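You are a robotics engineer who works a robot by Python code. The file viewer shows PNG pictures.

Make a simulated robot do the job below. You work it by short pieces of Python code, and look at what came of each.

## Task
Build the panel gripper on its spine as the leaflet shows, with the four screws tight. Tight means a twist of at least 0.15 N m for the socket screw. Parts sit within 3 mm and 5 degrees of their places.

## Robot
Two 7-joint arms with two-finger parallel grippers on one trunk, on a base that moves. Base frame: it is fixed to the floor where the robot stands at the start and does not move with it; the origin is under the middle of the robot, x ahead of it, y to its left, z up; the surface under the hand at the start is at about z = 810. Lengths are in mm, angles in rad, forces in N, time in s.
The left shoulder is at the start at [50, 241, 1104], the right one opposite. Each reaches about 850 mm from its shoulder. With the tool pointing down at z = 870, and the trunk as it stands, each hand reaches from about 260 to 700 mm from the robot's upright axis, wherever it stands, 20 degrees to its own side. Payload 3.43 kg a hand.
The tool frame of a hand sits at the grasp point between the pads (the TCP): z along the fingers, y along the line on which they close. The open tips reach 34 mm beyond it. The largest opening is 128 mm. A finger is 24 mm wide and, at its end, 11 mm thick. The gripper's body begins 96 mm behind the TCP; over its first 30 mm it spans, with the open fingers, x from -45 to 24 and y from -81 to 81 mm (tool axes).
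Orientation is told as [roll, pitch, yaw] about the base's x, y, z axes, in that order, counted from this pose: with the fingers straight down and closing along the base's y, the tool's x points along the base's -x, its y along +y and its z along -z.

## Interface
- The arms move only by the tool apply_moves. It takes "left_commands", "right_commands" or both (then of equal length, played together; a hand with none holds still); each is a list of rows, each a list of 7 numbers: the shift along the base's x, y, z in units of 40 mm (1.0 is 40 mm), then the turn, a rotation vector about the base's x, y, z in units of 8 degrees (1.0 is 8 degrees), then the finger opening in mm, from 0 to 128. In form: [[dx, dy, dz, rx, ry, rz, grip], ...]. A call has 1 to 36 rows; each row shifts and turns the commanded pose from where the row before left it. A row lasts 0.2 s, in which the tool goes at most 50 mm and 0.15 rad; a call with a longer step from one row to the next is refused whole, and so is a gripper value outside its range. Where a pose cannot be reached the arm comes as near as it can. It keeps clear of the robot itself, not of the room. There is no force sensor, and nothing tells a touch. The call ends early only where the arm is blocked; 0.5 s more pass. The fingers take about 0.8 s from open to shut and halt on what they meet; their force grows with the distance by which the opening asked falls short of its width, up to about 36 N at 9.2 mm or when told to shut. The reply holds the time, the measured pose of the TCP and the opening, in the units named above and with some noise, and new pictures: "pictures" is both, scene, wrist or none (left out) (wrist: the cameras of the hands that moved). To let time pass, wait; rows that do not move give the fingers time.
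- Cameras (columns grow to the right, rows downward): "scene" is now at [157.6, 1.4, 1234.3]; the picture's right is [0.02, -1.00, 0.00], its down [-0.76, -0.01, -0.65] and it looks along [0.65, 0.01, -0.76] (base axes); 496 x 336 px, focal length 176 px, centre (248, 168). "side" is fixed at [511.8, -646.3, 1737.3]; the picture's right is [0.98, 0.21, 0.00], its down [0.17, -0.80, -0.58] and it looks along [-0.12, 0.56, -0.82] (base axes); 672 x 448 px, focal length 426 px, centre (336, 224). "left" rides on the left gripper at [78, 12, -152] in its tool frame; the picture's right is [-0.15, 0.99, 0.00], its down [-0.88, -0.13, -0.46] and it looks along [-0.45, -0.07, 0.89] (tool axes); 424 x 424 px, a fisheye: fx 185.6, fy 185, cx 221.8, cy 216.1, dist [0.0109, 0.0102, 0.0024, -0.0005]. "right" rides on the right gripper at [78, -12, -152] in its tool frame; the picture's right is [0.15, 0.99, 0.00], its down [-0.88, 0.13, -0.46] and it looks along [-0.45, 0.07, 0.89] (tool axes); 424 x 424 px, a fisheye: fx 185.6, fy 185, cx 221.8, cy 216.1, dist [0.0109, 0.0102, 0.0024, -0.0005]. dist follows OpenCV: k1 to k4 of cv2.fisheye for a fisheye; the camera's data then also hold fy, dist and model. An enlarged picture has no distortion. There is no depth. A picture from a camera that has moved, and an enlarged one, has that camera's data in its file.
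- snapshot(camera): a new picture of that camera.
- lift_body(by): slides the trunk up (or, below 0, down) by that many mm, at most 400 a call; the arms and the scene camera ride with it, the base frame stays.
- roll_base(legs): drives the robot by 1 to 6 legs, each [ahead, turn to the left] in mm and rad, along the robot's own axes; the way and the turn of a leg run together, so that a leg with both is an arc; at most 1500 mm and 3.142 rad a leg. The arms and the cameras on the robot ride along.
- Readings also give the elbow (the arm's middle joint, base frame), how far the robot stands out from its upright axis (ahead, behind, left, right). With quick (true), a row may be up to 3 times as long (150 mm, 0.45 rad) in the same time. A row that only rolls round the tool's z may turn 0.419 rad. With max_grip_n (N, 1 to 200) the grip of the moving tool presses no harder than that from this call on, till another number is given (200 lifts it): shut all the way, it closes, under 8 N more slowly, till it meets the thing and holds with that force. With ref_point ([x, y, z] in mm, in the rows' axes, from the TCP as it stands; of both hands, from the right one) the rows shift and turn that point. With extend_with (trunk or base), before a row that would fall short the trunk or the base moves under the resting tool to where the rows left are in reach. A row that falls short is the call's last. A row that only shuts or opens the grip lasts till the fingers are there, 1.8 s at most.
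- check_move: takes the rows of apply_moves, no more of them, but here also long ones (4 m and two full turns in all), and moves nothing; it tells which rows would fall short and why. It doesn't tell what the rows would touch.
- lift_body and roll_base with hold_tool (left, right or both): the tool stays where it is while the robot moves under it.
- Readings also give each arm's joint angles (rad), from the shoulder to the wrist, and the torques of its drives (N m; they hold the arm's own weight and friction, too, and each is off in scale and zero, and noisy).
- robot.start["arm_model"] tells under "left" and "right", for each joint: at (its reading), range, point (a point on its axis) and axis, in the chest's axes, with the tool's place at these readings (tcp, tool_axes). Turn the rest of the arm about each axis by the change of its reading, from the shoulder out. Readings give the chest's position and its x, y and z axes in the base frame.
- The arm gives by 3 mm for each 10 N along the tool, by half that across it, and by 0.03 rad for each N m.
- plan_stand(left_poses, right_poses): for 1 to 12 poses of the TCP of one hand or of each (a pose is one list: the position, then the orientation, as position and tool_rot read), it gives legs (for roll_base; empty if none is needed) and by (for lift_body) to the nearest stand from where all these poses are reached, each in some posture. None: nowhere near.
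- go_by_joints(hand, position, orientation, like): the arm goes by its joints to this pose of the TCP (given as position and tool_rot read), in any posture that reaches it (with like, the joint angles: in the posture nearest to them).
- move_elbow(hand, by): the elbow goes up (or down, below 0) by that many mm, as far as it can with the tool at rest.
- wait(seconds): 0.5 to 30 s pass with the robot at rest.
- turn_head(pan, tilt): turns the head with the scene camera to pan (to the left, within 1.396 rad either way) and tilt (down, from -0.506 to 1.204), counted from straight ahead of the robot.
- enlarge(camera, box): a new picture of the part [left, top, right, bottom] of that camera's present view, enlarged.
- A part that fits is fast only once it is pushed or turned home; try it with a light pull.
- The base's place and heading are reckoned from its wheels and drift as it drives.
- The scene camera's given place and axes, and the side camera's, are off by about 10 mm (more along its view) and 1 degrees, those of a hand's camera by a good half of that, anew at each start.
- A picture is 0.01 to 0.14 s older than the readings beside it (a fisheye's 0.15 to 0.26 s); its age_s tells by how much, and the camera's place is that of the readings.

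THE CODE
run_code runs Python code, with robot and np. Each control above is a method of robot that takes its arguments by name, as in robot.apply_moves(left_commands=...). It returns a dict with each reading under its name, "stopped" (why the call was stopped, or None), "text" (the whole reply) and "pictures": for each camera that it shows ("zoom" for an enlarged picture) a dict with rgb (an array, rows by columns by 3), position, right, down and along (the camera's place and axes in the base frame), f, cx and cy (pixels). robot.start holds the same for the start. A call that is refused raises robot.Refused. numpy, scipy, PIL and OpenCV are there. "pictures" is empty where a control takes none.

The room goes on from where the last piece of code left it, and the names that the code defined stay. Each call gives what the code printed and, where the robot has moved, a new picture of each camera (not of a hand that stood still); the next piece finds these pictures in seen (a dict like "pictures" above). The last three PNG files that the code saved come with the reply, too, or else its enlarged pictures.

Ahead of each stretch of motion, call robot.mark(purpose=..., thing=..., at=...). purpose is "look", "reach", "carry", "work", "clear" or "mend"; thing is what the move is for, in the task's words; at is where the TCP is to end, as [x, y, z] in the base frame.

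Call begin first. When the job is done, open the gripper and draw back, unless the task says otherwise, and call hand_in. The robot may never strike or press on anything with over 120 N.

Request:
begin()

```text
The code runs in /workdir/runs/start0.
time_s: 0.0
left_position: [349.3, 128.7, 1182.4]
left_tool_rot: [0.0, -0.002, 0.0]
left_width: 128.0
left_joint angles: [2.246, 0.531, -1.388, 1.623, 2.239, -2.011, 1.302]
left_joint torques: [11.27, 0.09, 4.75, -3.57, -0.03, -0.1, 0.18]
left_elbow: [264.2, 380.8, 1280.5]
right_position: [404.0, -174.1, 1132.5]
right_tool_rot: [0.0, 0.001, 0.002]
right_width: 128.2
right_joint angles: [2.075, 0.641, -1.381, 1.632, -1.096, 2.011, -2.002]
right_joint torques: [13.85, -1.39, 4.31, -1.97, 0.01, -0.04, 0.01]
right_elbow: [280.3, -410.7, 1233.9]
trunk travel left (down, up): [-275.0, 126.0]
robot x, y, heading: [-4.9, 3.1, -0.001]
stands out: [449.0, 280.0, 447.0, 477.0]
chest position: [0.2, -0.1, 1104.2]
chest axes: [[1.0, 0.0, 0.0], [0.0, 1.0, 0.0], [0.0, 0.0, 1.0]]
head pan, tilt: [0.016, 0.859]
at 0 s; pictures: scene, right, left, side
```

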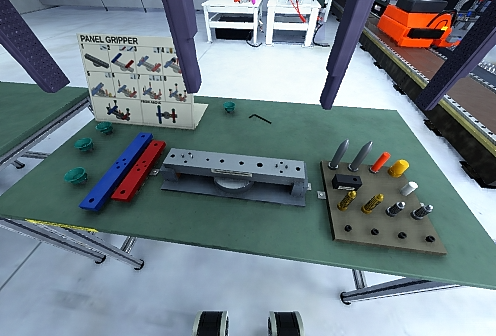

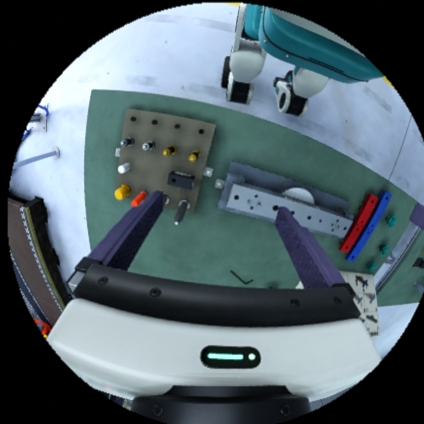

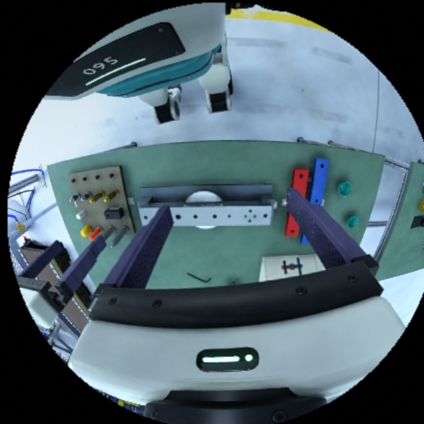

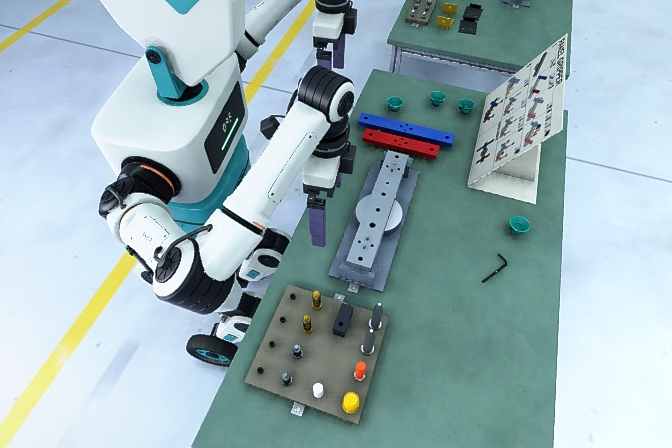

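```python
from PIL import Image
import numpy as np
def save(p,name,scale=1):
    im=Image.fromarray(p['rgb'] if isinstance(p,dict) else p)
    if scale!=1: im=im.resize((int(im.width*scale),int(im.height*scale)),Image.LANCZOS)
    im.save(name)
r=robot.enlarge(camera='scene',box=[70,25,200,135])
print(r['text'])
z=r['pictures']['zoom']; print(z['rgb'].shape, {k:v for k,v in z.items() if k!='rgb'})
save(z,'a.png')
print(robot.start.keys())
print(robot.start['arm_model'])
```

```text
3.05 times; it has an f, cx and cy of its own
(336, 496, 3) {'position': array([ 157.6,    1.4, 1234.3]), 'right': array([ 0.0157, -0.9999,  0.    ]), 'down': array([-0.7564, -0.0119, -0.654 ]), 'along': array([ 0.6539,  0.0103, -0.7565]), 'f': 538.7, 'cx': 593.2, 'cy': 436.8, 'age_s': 0.043}
dict_keys(['stopped', 'text', 'time_s', 'left_position', 'left_tool_rot', 'left_width', 'left_joint angles', 'left_joint torques', 'left_elbow', 'right_position', 'right_tool_rot', 'right_width', 'right_joint angles', 'right_joint torques', 'right_elbow', 'trunk travel left (down, up)', 'robot x, y, heading', 'stands out', 'chest position', 'chest axes', 'head pan, tilt', 'pictures', 'arm_model'])
{'left': {'at': [2.24572, 0.53145, -1.38719, 1.62263, 2.24013, -2.0101, 1.30289], 'range': [[-1.15192, 2.96706], [-0.40143, 2.56563], [-2.56563, 2.56563], [0.03491, 2.51327], [-2.86234, 2.86234], [-2.00713, 2.00713], [-3.00197, 3.00197]], 'point': [[50.0, 176.7, 0.0], [50.0, 241.1, 0.0], [112.6, 288.3, 50.1], [264.1, 381.3, 176.1], [300.9, 306.7, 228.1], [349.8, 128.7, 314.9], [349.8, 128.7, 259.9]], 'axis': [[0.0, -1.0, 0.0], [-0.6249, 0.0, 0.7807], [-0.6731, -0.5067, -0.5387], [0.6866, -0.1574, -0.7098], [-0.2396, 0.8728, -0.4253], [-0.9643, -0.2648, 0.0], [0.0, 0.0, 1.0]], 'slides': [False, False, False, False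, False, False, False], 'tcp': [349.8, 128.7, 78.9], 'tool_axes': [[-1.0, 0.0, 0.0], [0.0, 1.0, 0.0], [0.0, 0.0, -1.0]]}, 'right': {'at': [2.0752, 0.64036, -1.38021, 1.63101, -1.09519, 2.00992, -2.00207], 'range': [[-1.15192, 2.96706], [-0.40143, 2.56563], [-2.56563, 2.56563], [0.03491, 2.51327], [-2.86234, 2.86234], [-2.00713, 2.00713], [-3.00197, 3.00197]], 'point': [[50.0, -176.8, 0.0], [50.0, -241.2, 0.0], [115.3, -296.7, 36.0], [276.0, -410.6, 129.1], [327.0, -342.7, 178.2], [404.3, -175.1, 265.0], [404.3, -175.1, 210.0]], 'axis': [[0.0, -1.0, 0.0], [0.4833, 0.0, -0.8754], [0.7019, -0.5976, 0.3876], [-0.5737, -0.1519, 0.8048], [0.379, 0.8218, 0.4253], [-0.9082, 0.4186, 0.0005], [-0.0004, 0.0004, -1.0]], 'slides': [False, False, False, False, False, False, False], 'tcp': [404.2, -175.0, 29.0], 'tool_axes': [[-1.0, 0.0006, 0.0004], [0.0006, 1.0, 0.0004], [-0.0004, 0.0004, -1.0]]}}
at 0 s; pictures: a.png
```

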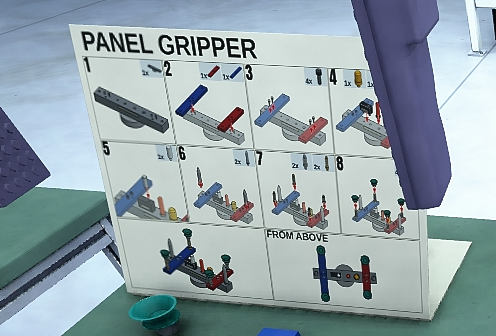

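```python
def zoom(cam,box,name=None,scale=1):
    r=robot.enlarge(camera=cam,box=box)
    z=r['pictures']['zoom']
    if name: save(z,name,scale)
    return z
z1=zoom('scene',[80,42,140,82],'a.png',2)
z2=zoom('scene',[130,42,190,82],'b.png',2)
z3=zoom('scene',[85,68,145,108],'c.png',2)
```

```text
at 0 s; pictures: a.png, b.png, c.png
```

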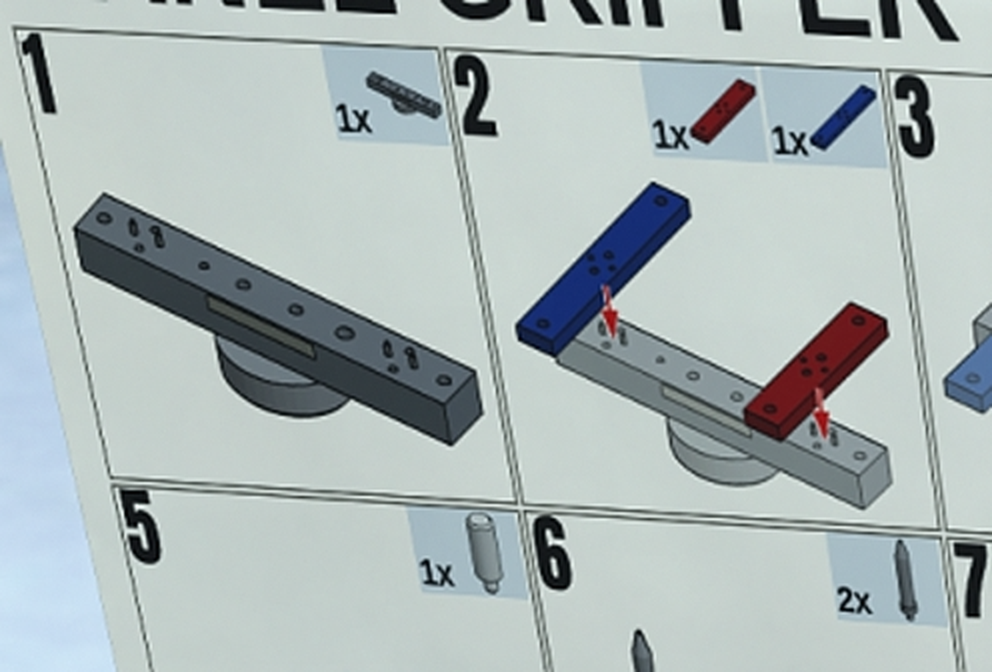

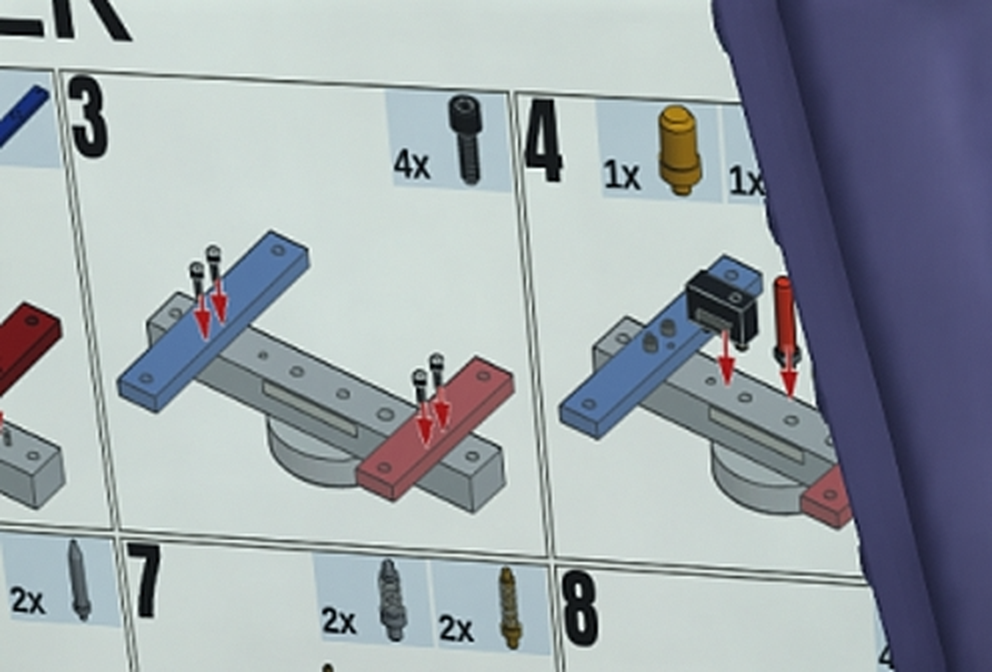

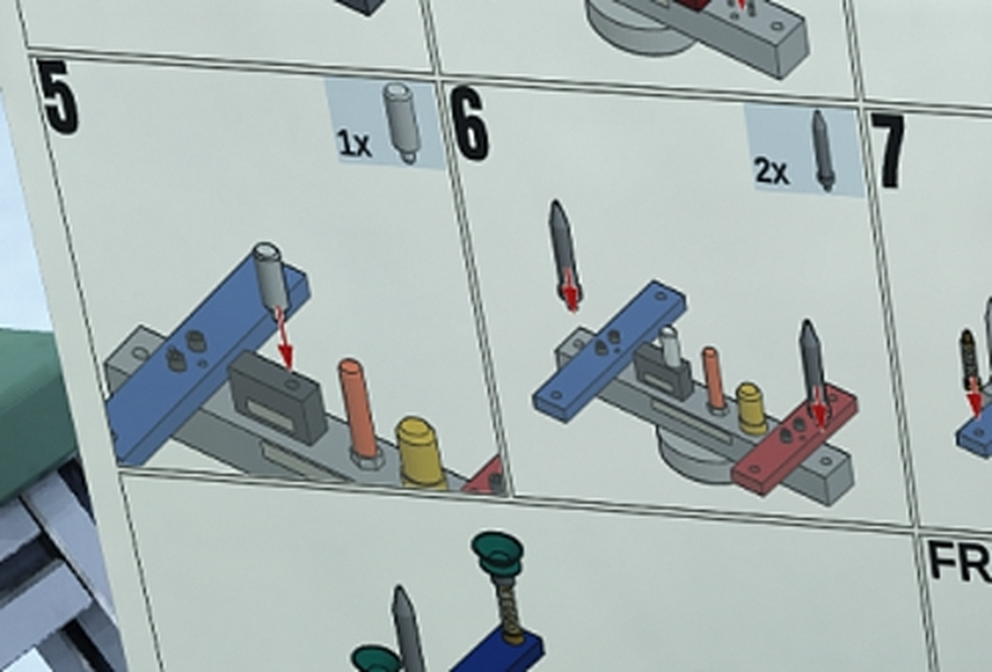

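```python
z1=zoom('scene',[130,68,190,108],'a.png',2)
z2=zoom('scene',[95,95,185,132],'b.png',2)
z3=zoom('side',[460,30,580,200],'c.png',2)
```

```text
at 0 s; pictures: a.png, b.png, c.png
```

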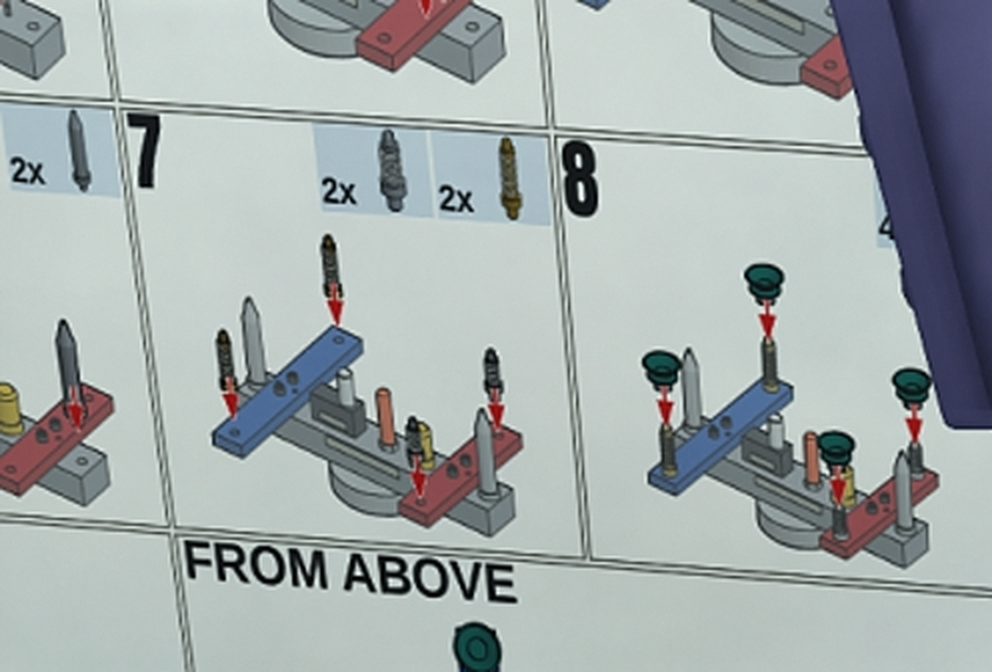

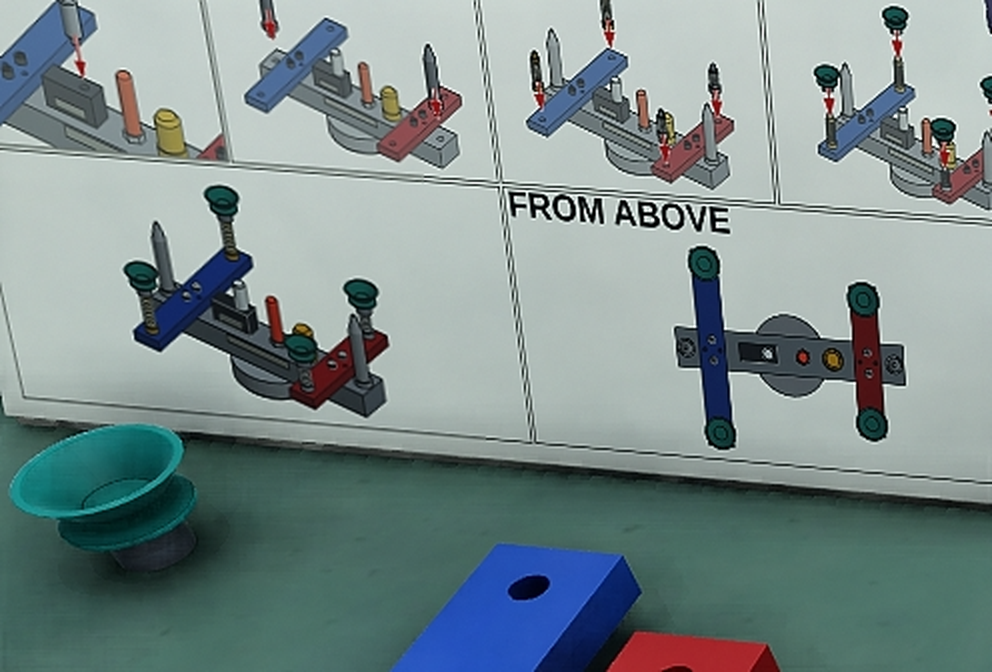

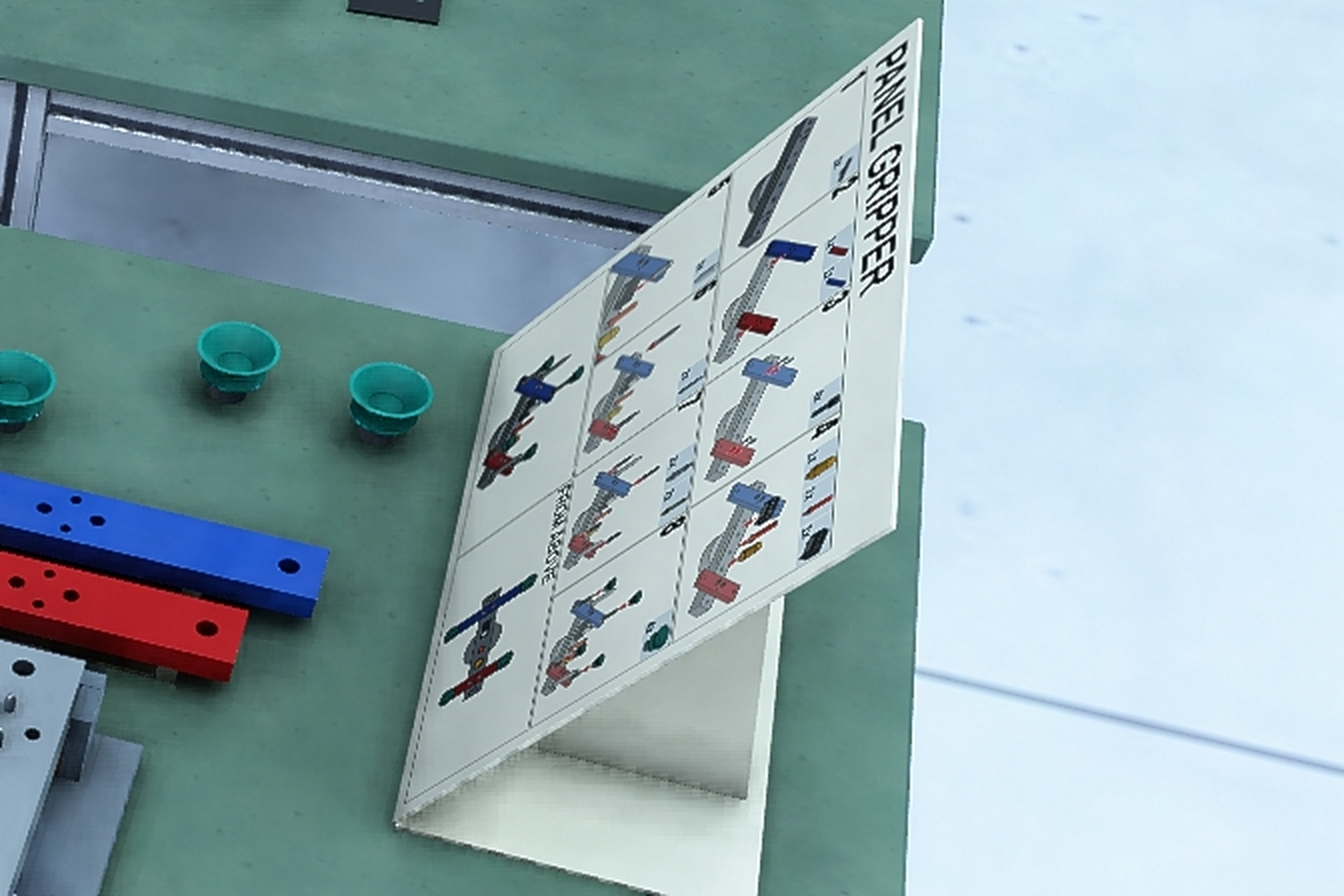

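```python
z1=zoom('scene',[155,130,245,205],'a.png',2)
z2=zoom('scene',[230,135,320,210],'b.png',2)
z3=zoom('scene',[315,135,455,260],'c.png',2)
```

```text
at 0 s; pictures: a.png, b.png, c.png
```

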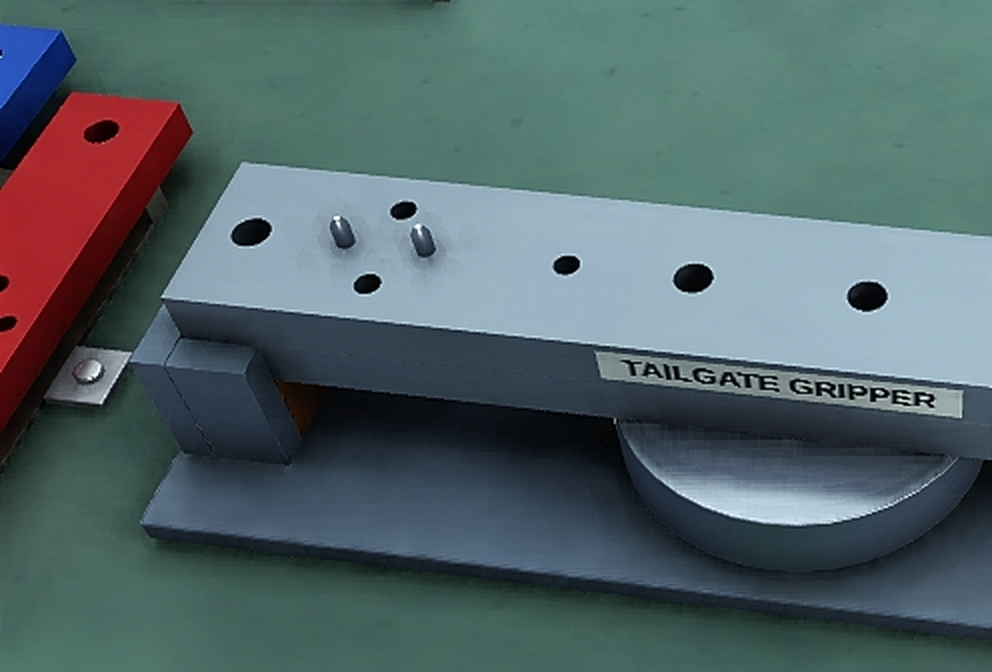

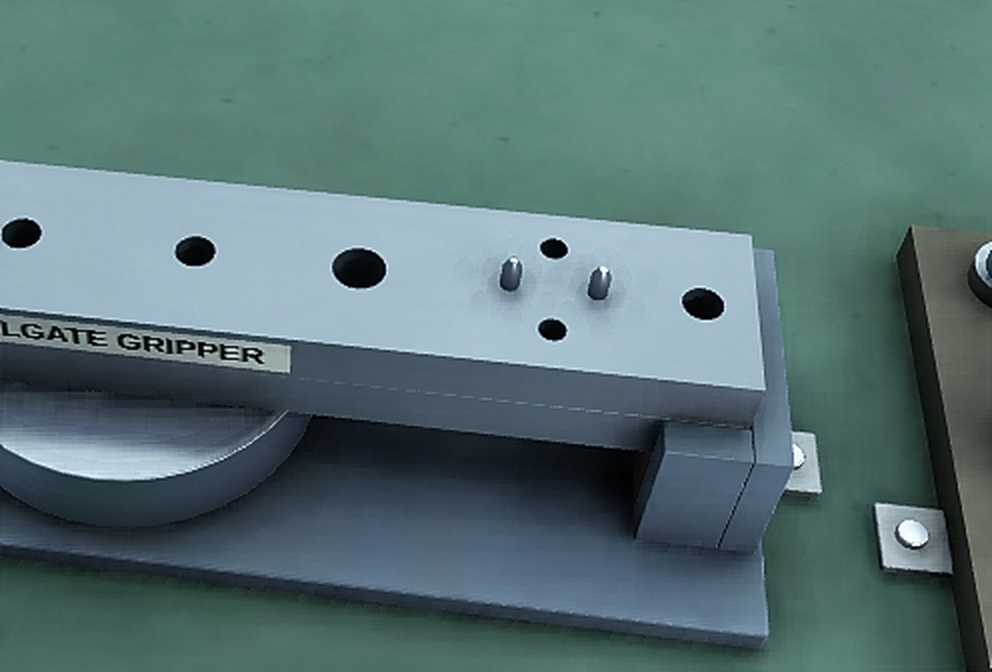

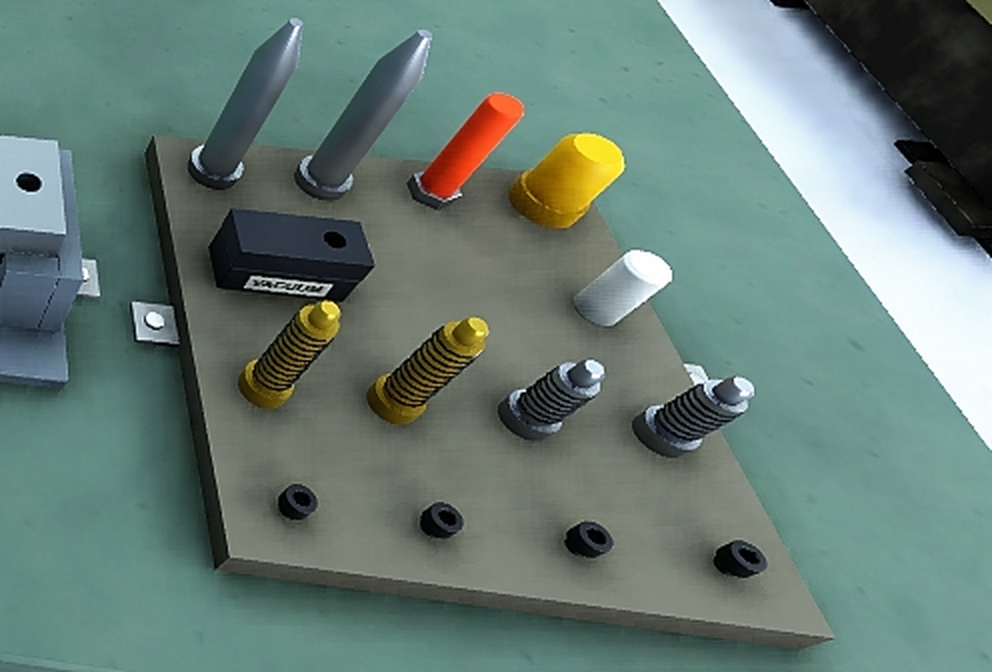

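```python
z1=zoom('side',[240,275,400,430],'a.png',2)
z2=zoom('side',[320,140,440,300],'b.png',2)
z3=zoom('side',[350,80,490,175],'c.png',2)
```

```text
at 0 s; pictures: a.png, b.png, c.png
```

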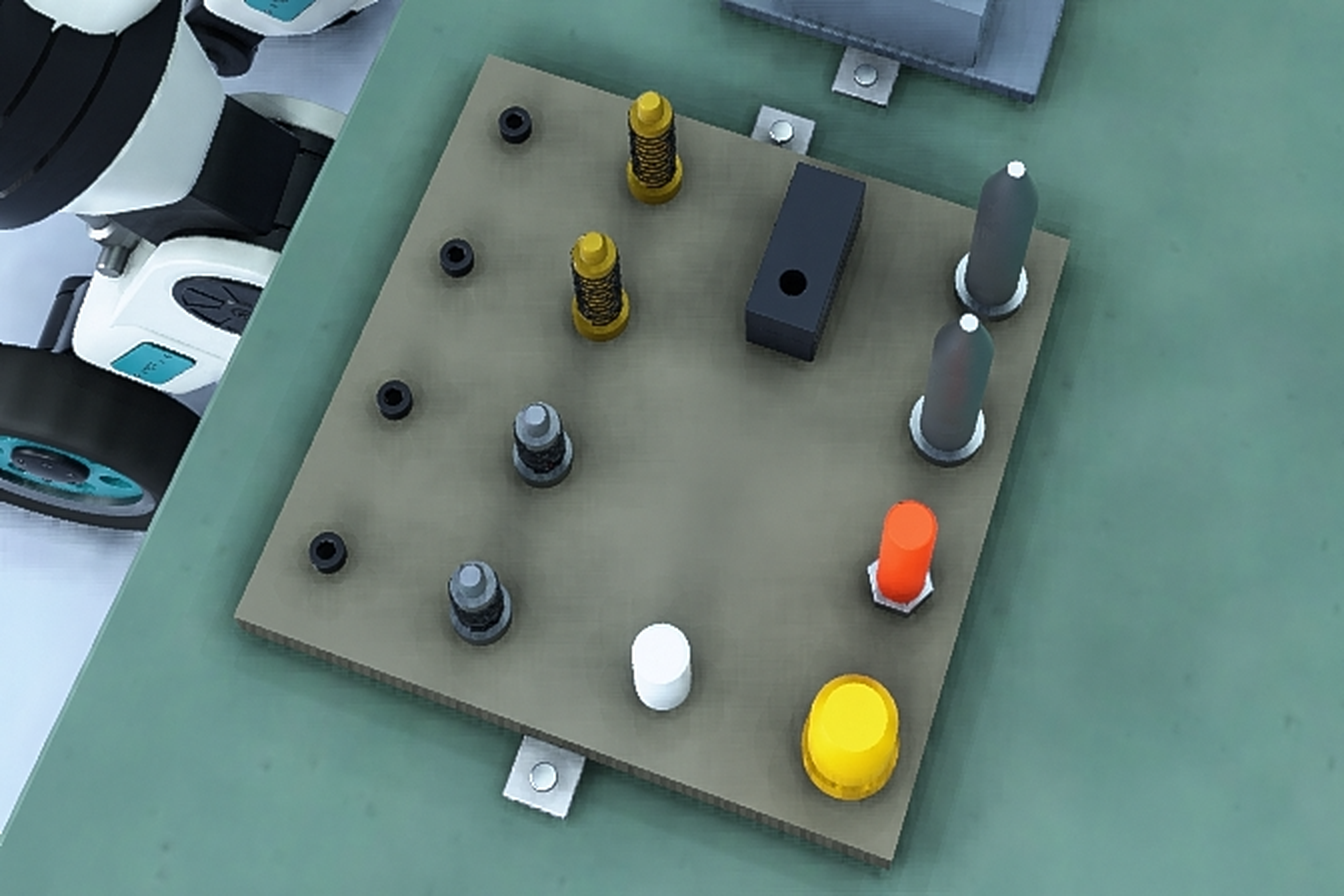

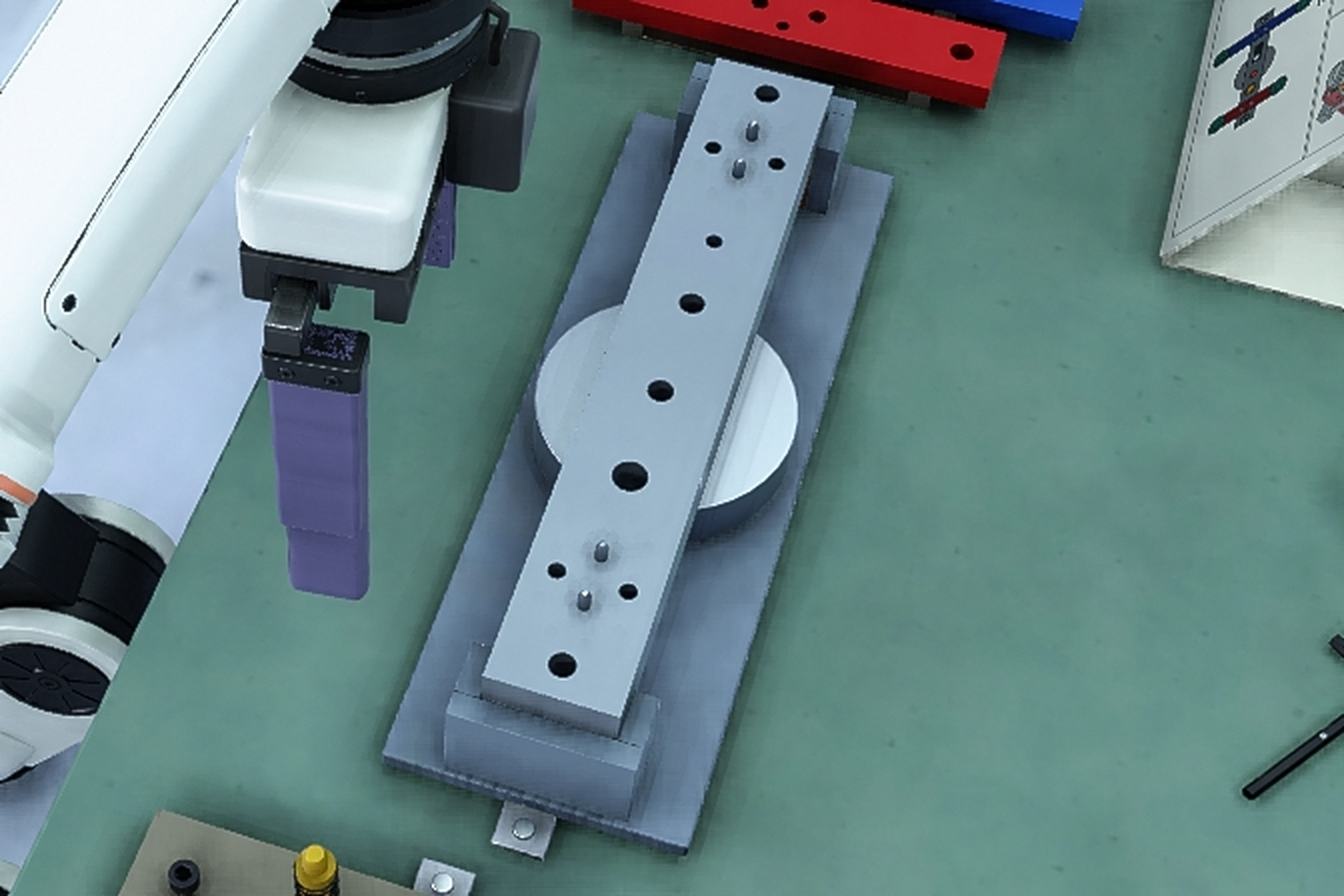

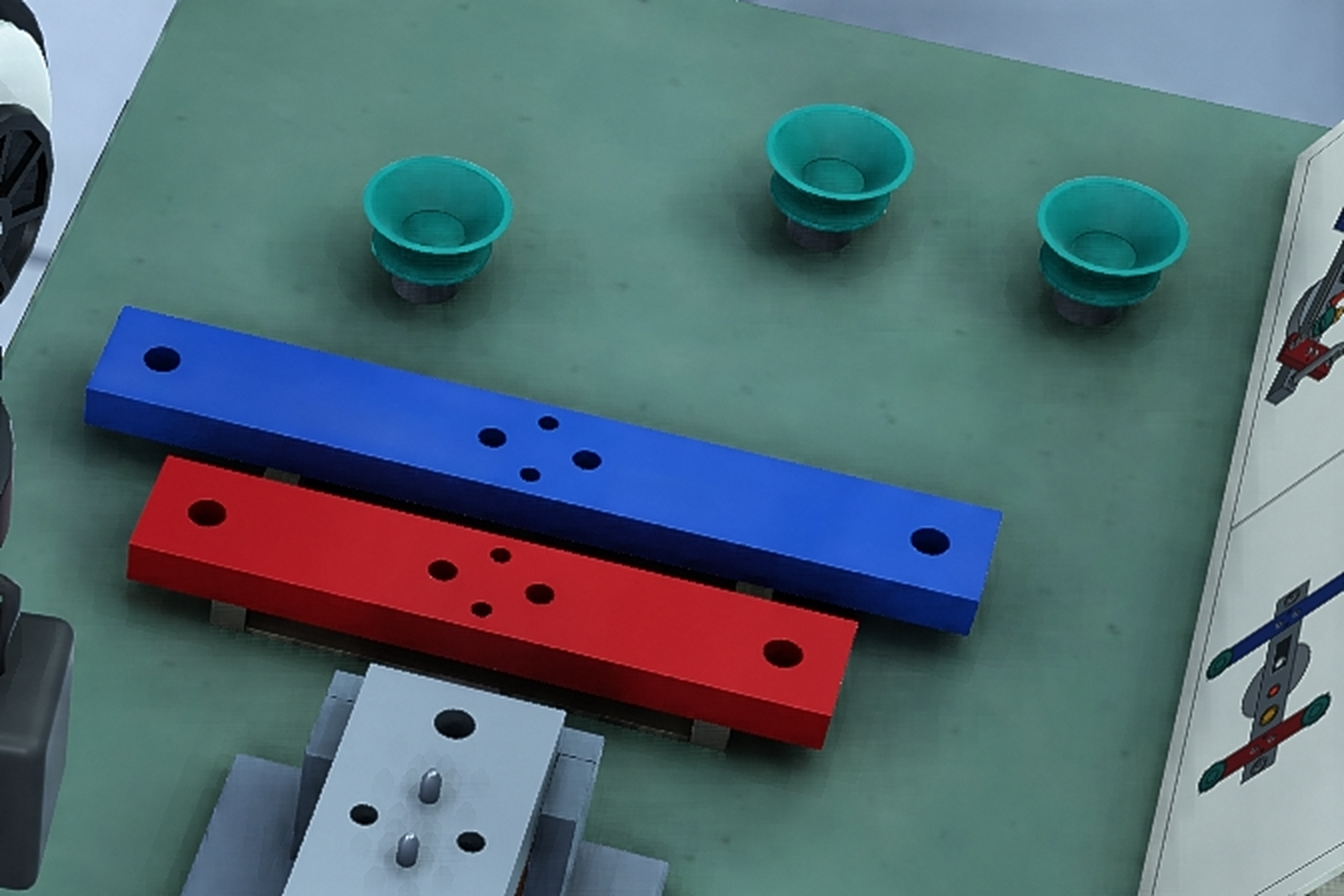

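```python
z1=zoom('scene',[55,115,175,220],'a.png',2)
z2=zoom('scene',[215,92,285,135],'b.png',2)
z3=zoom('side',[465,205,555,295],'c.png',2)
```

```text
at 0 s; pictures: a.png, b.png, c.png
```

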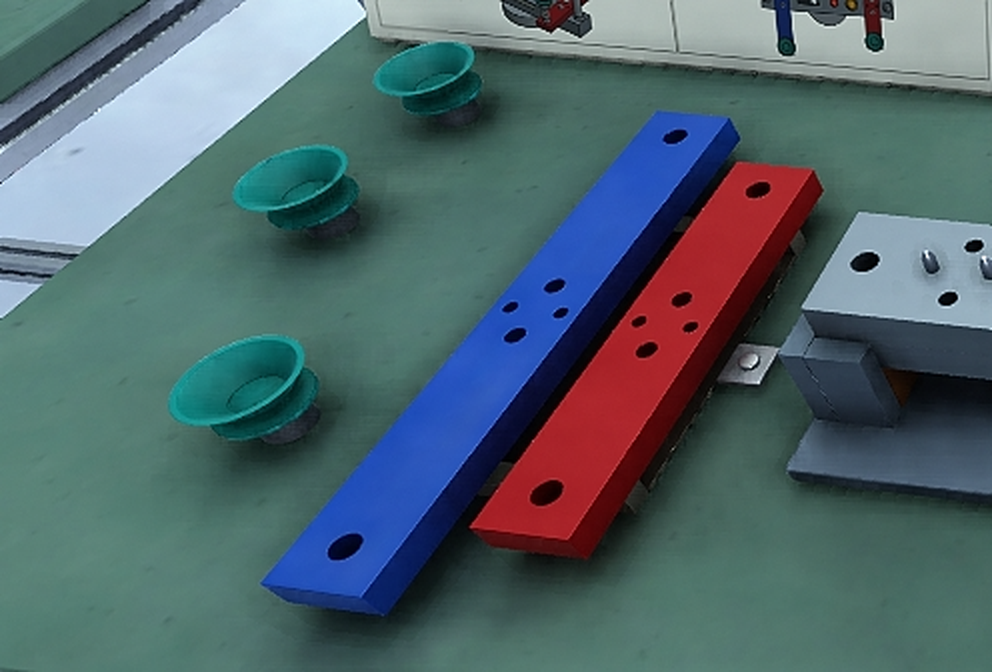

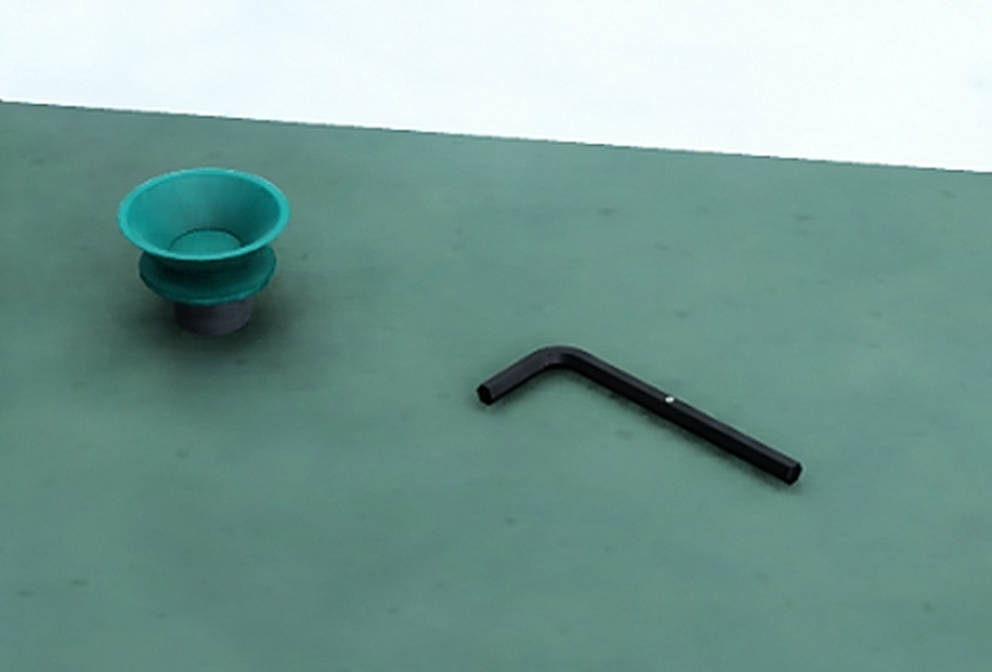

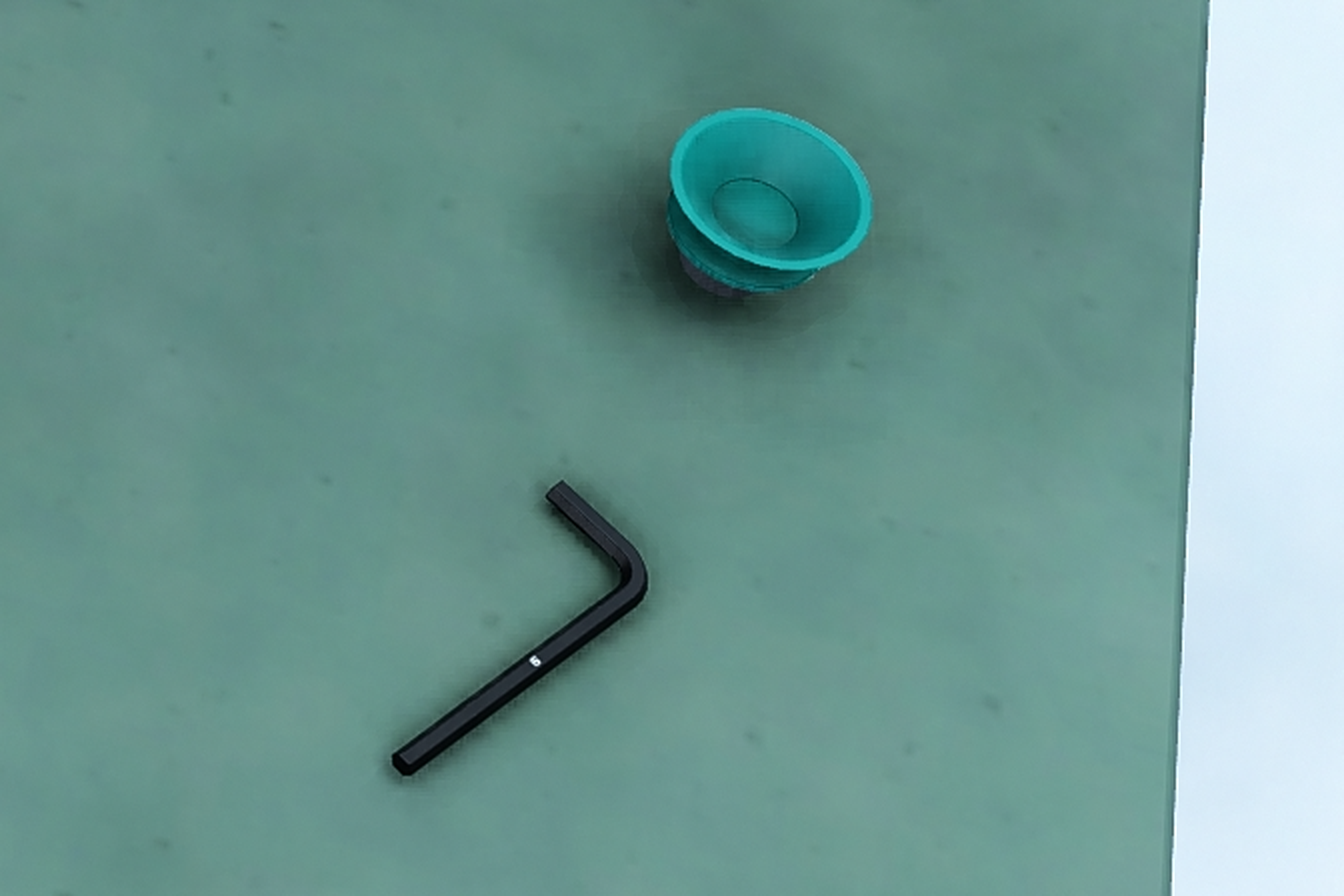

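```python
import time,os,cv2,scipy
print(os.cpu_count(), cv2.__version__)
for k,p in robot.start['pictures'].items():
    print(k,{a:b for a,b in p.items() if a!='rgb'})
t=time.time()
r=robot.enlarge(camera='right',box=[215,150,355,250]); z=r['pictures']['zoom']; print(r['text'],r.keys(), time.time()-t)
print(z['rgb'].shape,{k:v for k,v in z.items() if k!='rgb'}); save(z,'a.png',2)
r=robot.enlarge(camera='left',box=[200,160,340,260]); z=r['pictures']['zoom']; print(r['text'])
print(z['rgb'].shape,{k:v for k,v in z.items() if k!='rgb'}); save(z,'b.png',2)
r=robot.snapshot(camera='left'); print(r['text'], r.keys())
```

```text
2 4.12.0
scene {'position': array([ 157.6,    1.4, 1234.3]), 'right': array([ 0.0157, -0.9999,  0.    ]), 'down': array([-0.7564, -0.0119, -0.654 ]), 'along': array([ 0.6539,  0.0103, -0.7565]), 'f': 176.4, 'cx': 248.0, 'cy': 168.0, 'age_s': 0.043}
right {'position': array([ 327.2, -185.5, 1285.3]), 'right': array([-1.461e-01,  9.892e-01,  8.000e-04]), 'down': array([0.8798, 0.1296, 0.4573]), 'along': array([ 0.4523,  0.0676, -0.8893]), 'f': 185.6, 'cx': 221.8, 'cy': 216.1, 'fy': 185.0, 'dist': array([ 0.0109,  0.0102,  0.0024, -0.0005]), 'model': 'fisheye', 'age_s': 0.224}
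left {'position': array([ 272.4,  140.4, 1334.5]), 'right': array([ 1.458e-01,  9.893e-01, -1.000e-04]), 'down': array([ 0.8802, -0.1297,  0.4564]), 'along': array([ 0.4515, -0.0667, -0.8898]), 'f': 185.6, 'cx': 221.8, 'cy': 216.1, 'fy': 185.0, 'dist': array([ 0.0109,  0.0102,  0.0024, -0.0005]), 'model': 'fisheye', 'age_s': 0.184}
side {'position': array([ 511.8, -646.3, 1737.3]), 'right': array([0.9787, 0.2051, 0.    ]), 'down': array([ 0.1678, -0.8005, -0.5754]), 'along': array([-0.118 ,  0.5632, -0.8179]), 'f': 426.1, 'cx': 336.0, 'cy': 224.0, 'age_s': 0.062}
2.41 times; it has an f, cx and cy of its own dict_keys(['stopped', 'text', '2.41 times; it has an f, cx and cy of its own', 'pictures']) 1.7587895393371582
(424, 424, 3) {'position': array([ 327.2, -185.5, 1285.3]), 'right': array([-1.461e-01,  9.892e-01,  8.000e-04]), 'down': array([0.8798, 0.1296, 0.4573]), 'along': array([ 0.4523,  0.0676, -0.8893]), 'f': 448.0, 'cx': 16.9, 'cy': 263.2, 'age_s': 0.224}
2.59 times; it has an f, cx and cy of its own
(424, 424, 3) {'position': array([ 272.4,  140.4, 1334.5]), 'right': array([ 1.458e-01,  9.893e-01, -1.000e-04]), 'down': array([ 0.8802, -0.1297,  0.4564]), 'along': array([ 0.4515, -0.0667, -0.8898]), 'f': 481.1, 'cx': 58.2, 'cy': 231.6, 'age_s': 0.184}
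taken dict_keys(['stopped', 'text', 'taken', 'pictures'])
at 0 s; pictures: a.png, b.png
```

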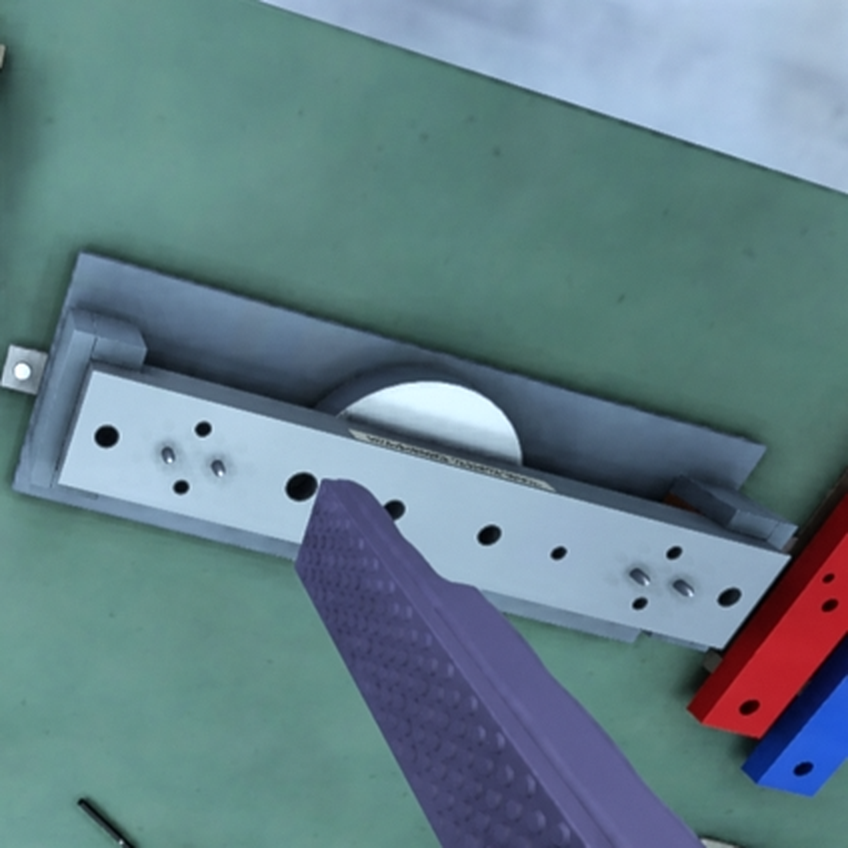

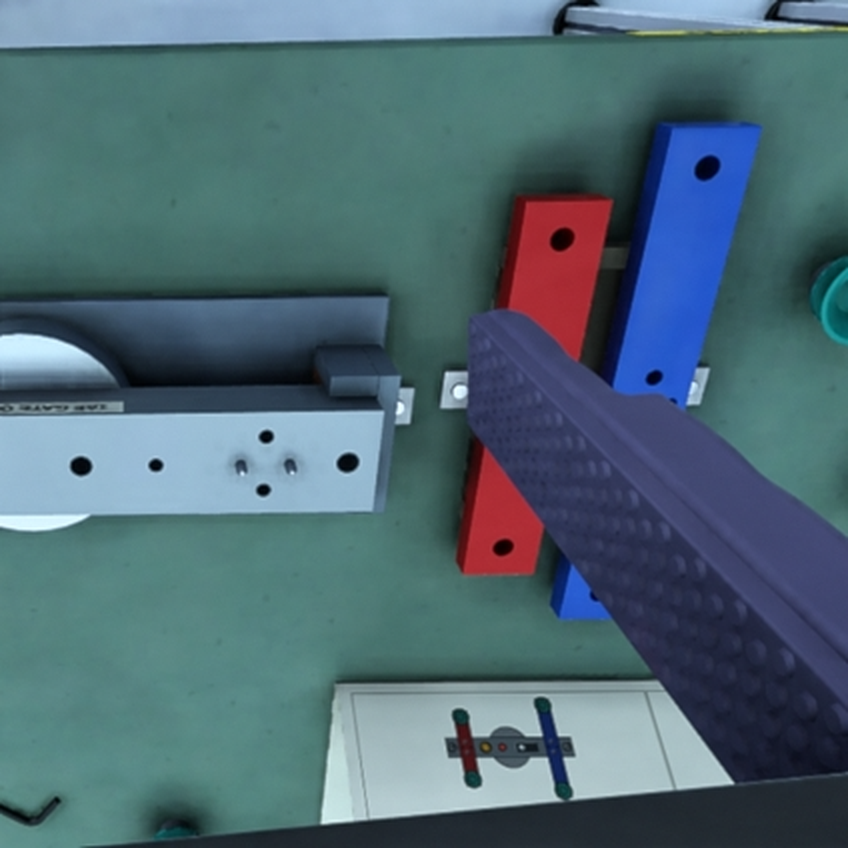

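```python
lib = r'''
import numpy as np, cv2, time, pickle
from PIL import Image, ImageDraw
from scipy.spatial.transform import Rotation as Rot
from scipy.optimize import least_squares
from scipy import ndimage as ndi
np.set_printoptions(precision=2,suppress=True,linewidth=160)
R0=np.diag([-1.,1.,-1.])
def toolR(rpy): return Rot.from_euler('xyz',rpy).as_matrix()@R0
def camR(p):
    M=np.array([p['right'],p['down'],p['along']]).T
    u,s,vt=np.linalg.svd(M); return u@vt
CORR={k:np.zeros(6) for k in ['scene','side','left','right']}
def campose(p,corr=None):
    c=(CORR if corr is None else corr)[p['cam']]
    R=camR(p); C=np.array(p['position'],float)+R@c[:3]
    return C,R@Rot.from_rotvec(c[3:]).as_matrix()
def proj(p,P,corr=None):
    C,R=campose(p,corr); q=(np.asarray(P,float)-C)@R
    x=q[...,0]/q[...,2]; y=q[...,1]/q[...,2]
    if p.get('model')=='fisheye':
        r=np.hypot(q[...,0],q[...,1]); th=np.arctan2(r,q[...,2]); k=p['dist']
        td=th*(1+k[0]*th**2+k[1]*th**4+k[2]*th**6+k[3]*th**8)
        return np.stack([p['cx']+p['f']*td*q[...,0]/r,p['cy']+p['fy']*td*q[...,1]/r],-1)
    return np.stack([p['cx']+p['f']*x,p['cy']+p['f']*y],-1)
def ray(p,uv,corr=None):
    C,R=campose(p,corr); uv=np.asarray(uv,float)
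    if p.get('model')=='fisheye':
        x=(uv[...,0]-p['cx'])/p['f']; y=(uv[...,1]-p['cy'])/p['fy']; td=np.hypot(x,y); th=td.copy(); k=p['dist']
        for i in range(20): th=td/(1+k[0]*th**2+k[1]*th**4+k[2]*th**6+k[3]*th**8)
        d=np.stack([np.sin(th)*x/td,np.sin(th)*y/td,np.cos(th)],-1)
    else:
        d=np.stack([(uv[...,0]-p['cx'])/p['f'],(uv[...,1]-p['cy'])/p['f'],np.ones(uv.shape[:-1])],-1)
        d=d/np.linalg.norm(d,axis=-1,keepdims=True)
    return C,d@R.T
def onz(p,uv,z,corr=None):
    C,d=ray(p,uv,corr); return C+d*((z-C[2])/d[...,2])[...,None]
def tri(obs):
    A=np.zeros((3,3)); b=np.zeros(3); rs=[]
    for p,uv in obs:
        C,d=ray(p,uv); M=np.eye(3)-np.outer(d,d); A+=M; b+=M@C; rs.append((C,M))
    P=np.linalg.solve(A,b); return P,np.array([np.linalg.norm(M@(P-C)) for C,M in rs])
def save(p,name,scale=1):
    im=Image.fromarray(p['rgb'] if isinstance(p,dict) else p)
    if scale!=1: im=im.resize((int(im.width*scale),int(im.height*scale)),Image.BICUBIC)
    im.save(name)
'''
open('lib0.py','w').write(lib); exec(lib)
def zoom(cam,box,name=None,scale=1):
    z=robot.enlarge(camera=cam,box=[float(b) for b in box])['pictures']['zoom']; z=dict(z); z['cam']=cam
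    if name: save(z,name,scale)
    return z
def snap(cam):
    z=dict(robot.snapshot(camera=cam)['pictures'][cam]); z['cam']=cam; return z
sa=zoom('scene',[155,130,245,205]); sb=zoom('scene',[230,135,320,210]); sd=zoom('side',[320,140,440,300])
rr=zoom('right',[215,150,355,250]); ll=zoom('left',[200,160,340,260])
h=lambda x,y:(x/2,y/2)
pts={'endL':[(sa,h(251,232)),(sd,h(767,93)),(rr,h(730,597)),(ll,h(348,463))],
'sLf':[(sa,h(367,284)),(sd,h(713,147)),(rr,h(674,552)),(ll,h(266,436))],
'sLb':[(sa,h(403,210)),(sd,h(777,163)),(rr,h(640,603)),(ll,h(263,490))],
'v1':[(sa,h(566,265)),(sd,h(714,241)),(rr,h(559,553)),(ll,h(156,465))],
'v2':[(sa,h(693,278)),(sd,h(692,303)),(rr,h(489,535)),(ll,h(81,466))],
'org':[(sa,h(867,296)),(sd,h(660,391))],
'yel':[(sb,h(359,268)),(sd,h(630,476)),(rr,h(302,486))],
'sRf':[(sb,h(552,329)),(sd,h(557,570)),(rr,h(204,429))],
'sRb':[(sb,h(553,248)),(sd,h(628,592)),(rr,h(181,487))],
'endR':[(sb,h(703,304)),(sd,h(562,665)),(rr,h(106,436))]}
P0={}
for k,o in pts.items():
    P,e=tri(o); P0[k]=P; print(k,P,e)
```

```text
endL [517.42 223.82 870.74] [ 2.82 14.32  7.43  9.08]
sLf [496.17 181.83 869.37] [ 2.3  14.03  7.56  8.56]
sLb [528.12 177.39 870.52] [ 2.31 14.09  7.47  8.62]
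v1 [505.32 121.32 869.29] [ 1.73 14.21  7.82  8.54]
v2 [500.58  80.85 868.85] [ 1.57 14.03  7.9   8.42]
org [484.63  21.16 870.78] [5.31 5.31]
yel [483.58 -28.19 873.41] [ 2.97  9.82 10.33]
sRf [460.88 -84.12 872.97] [ 2.51  9.71 10.8 ]
sRb [492.68 -88.44 873.57] [ 2.71 10.18 10.64]
endR [ 471.35 -130.62  873.04] [ 2.42  9.75 10.85]
at 0 s; pictures: 023_zoom.png, 024_zoom.png, 025_zoom.png
```

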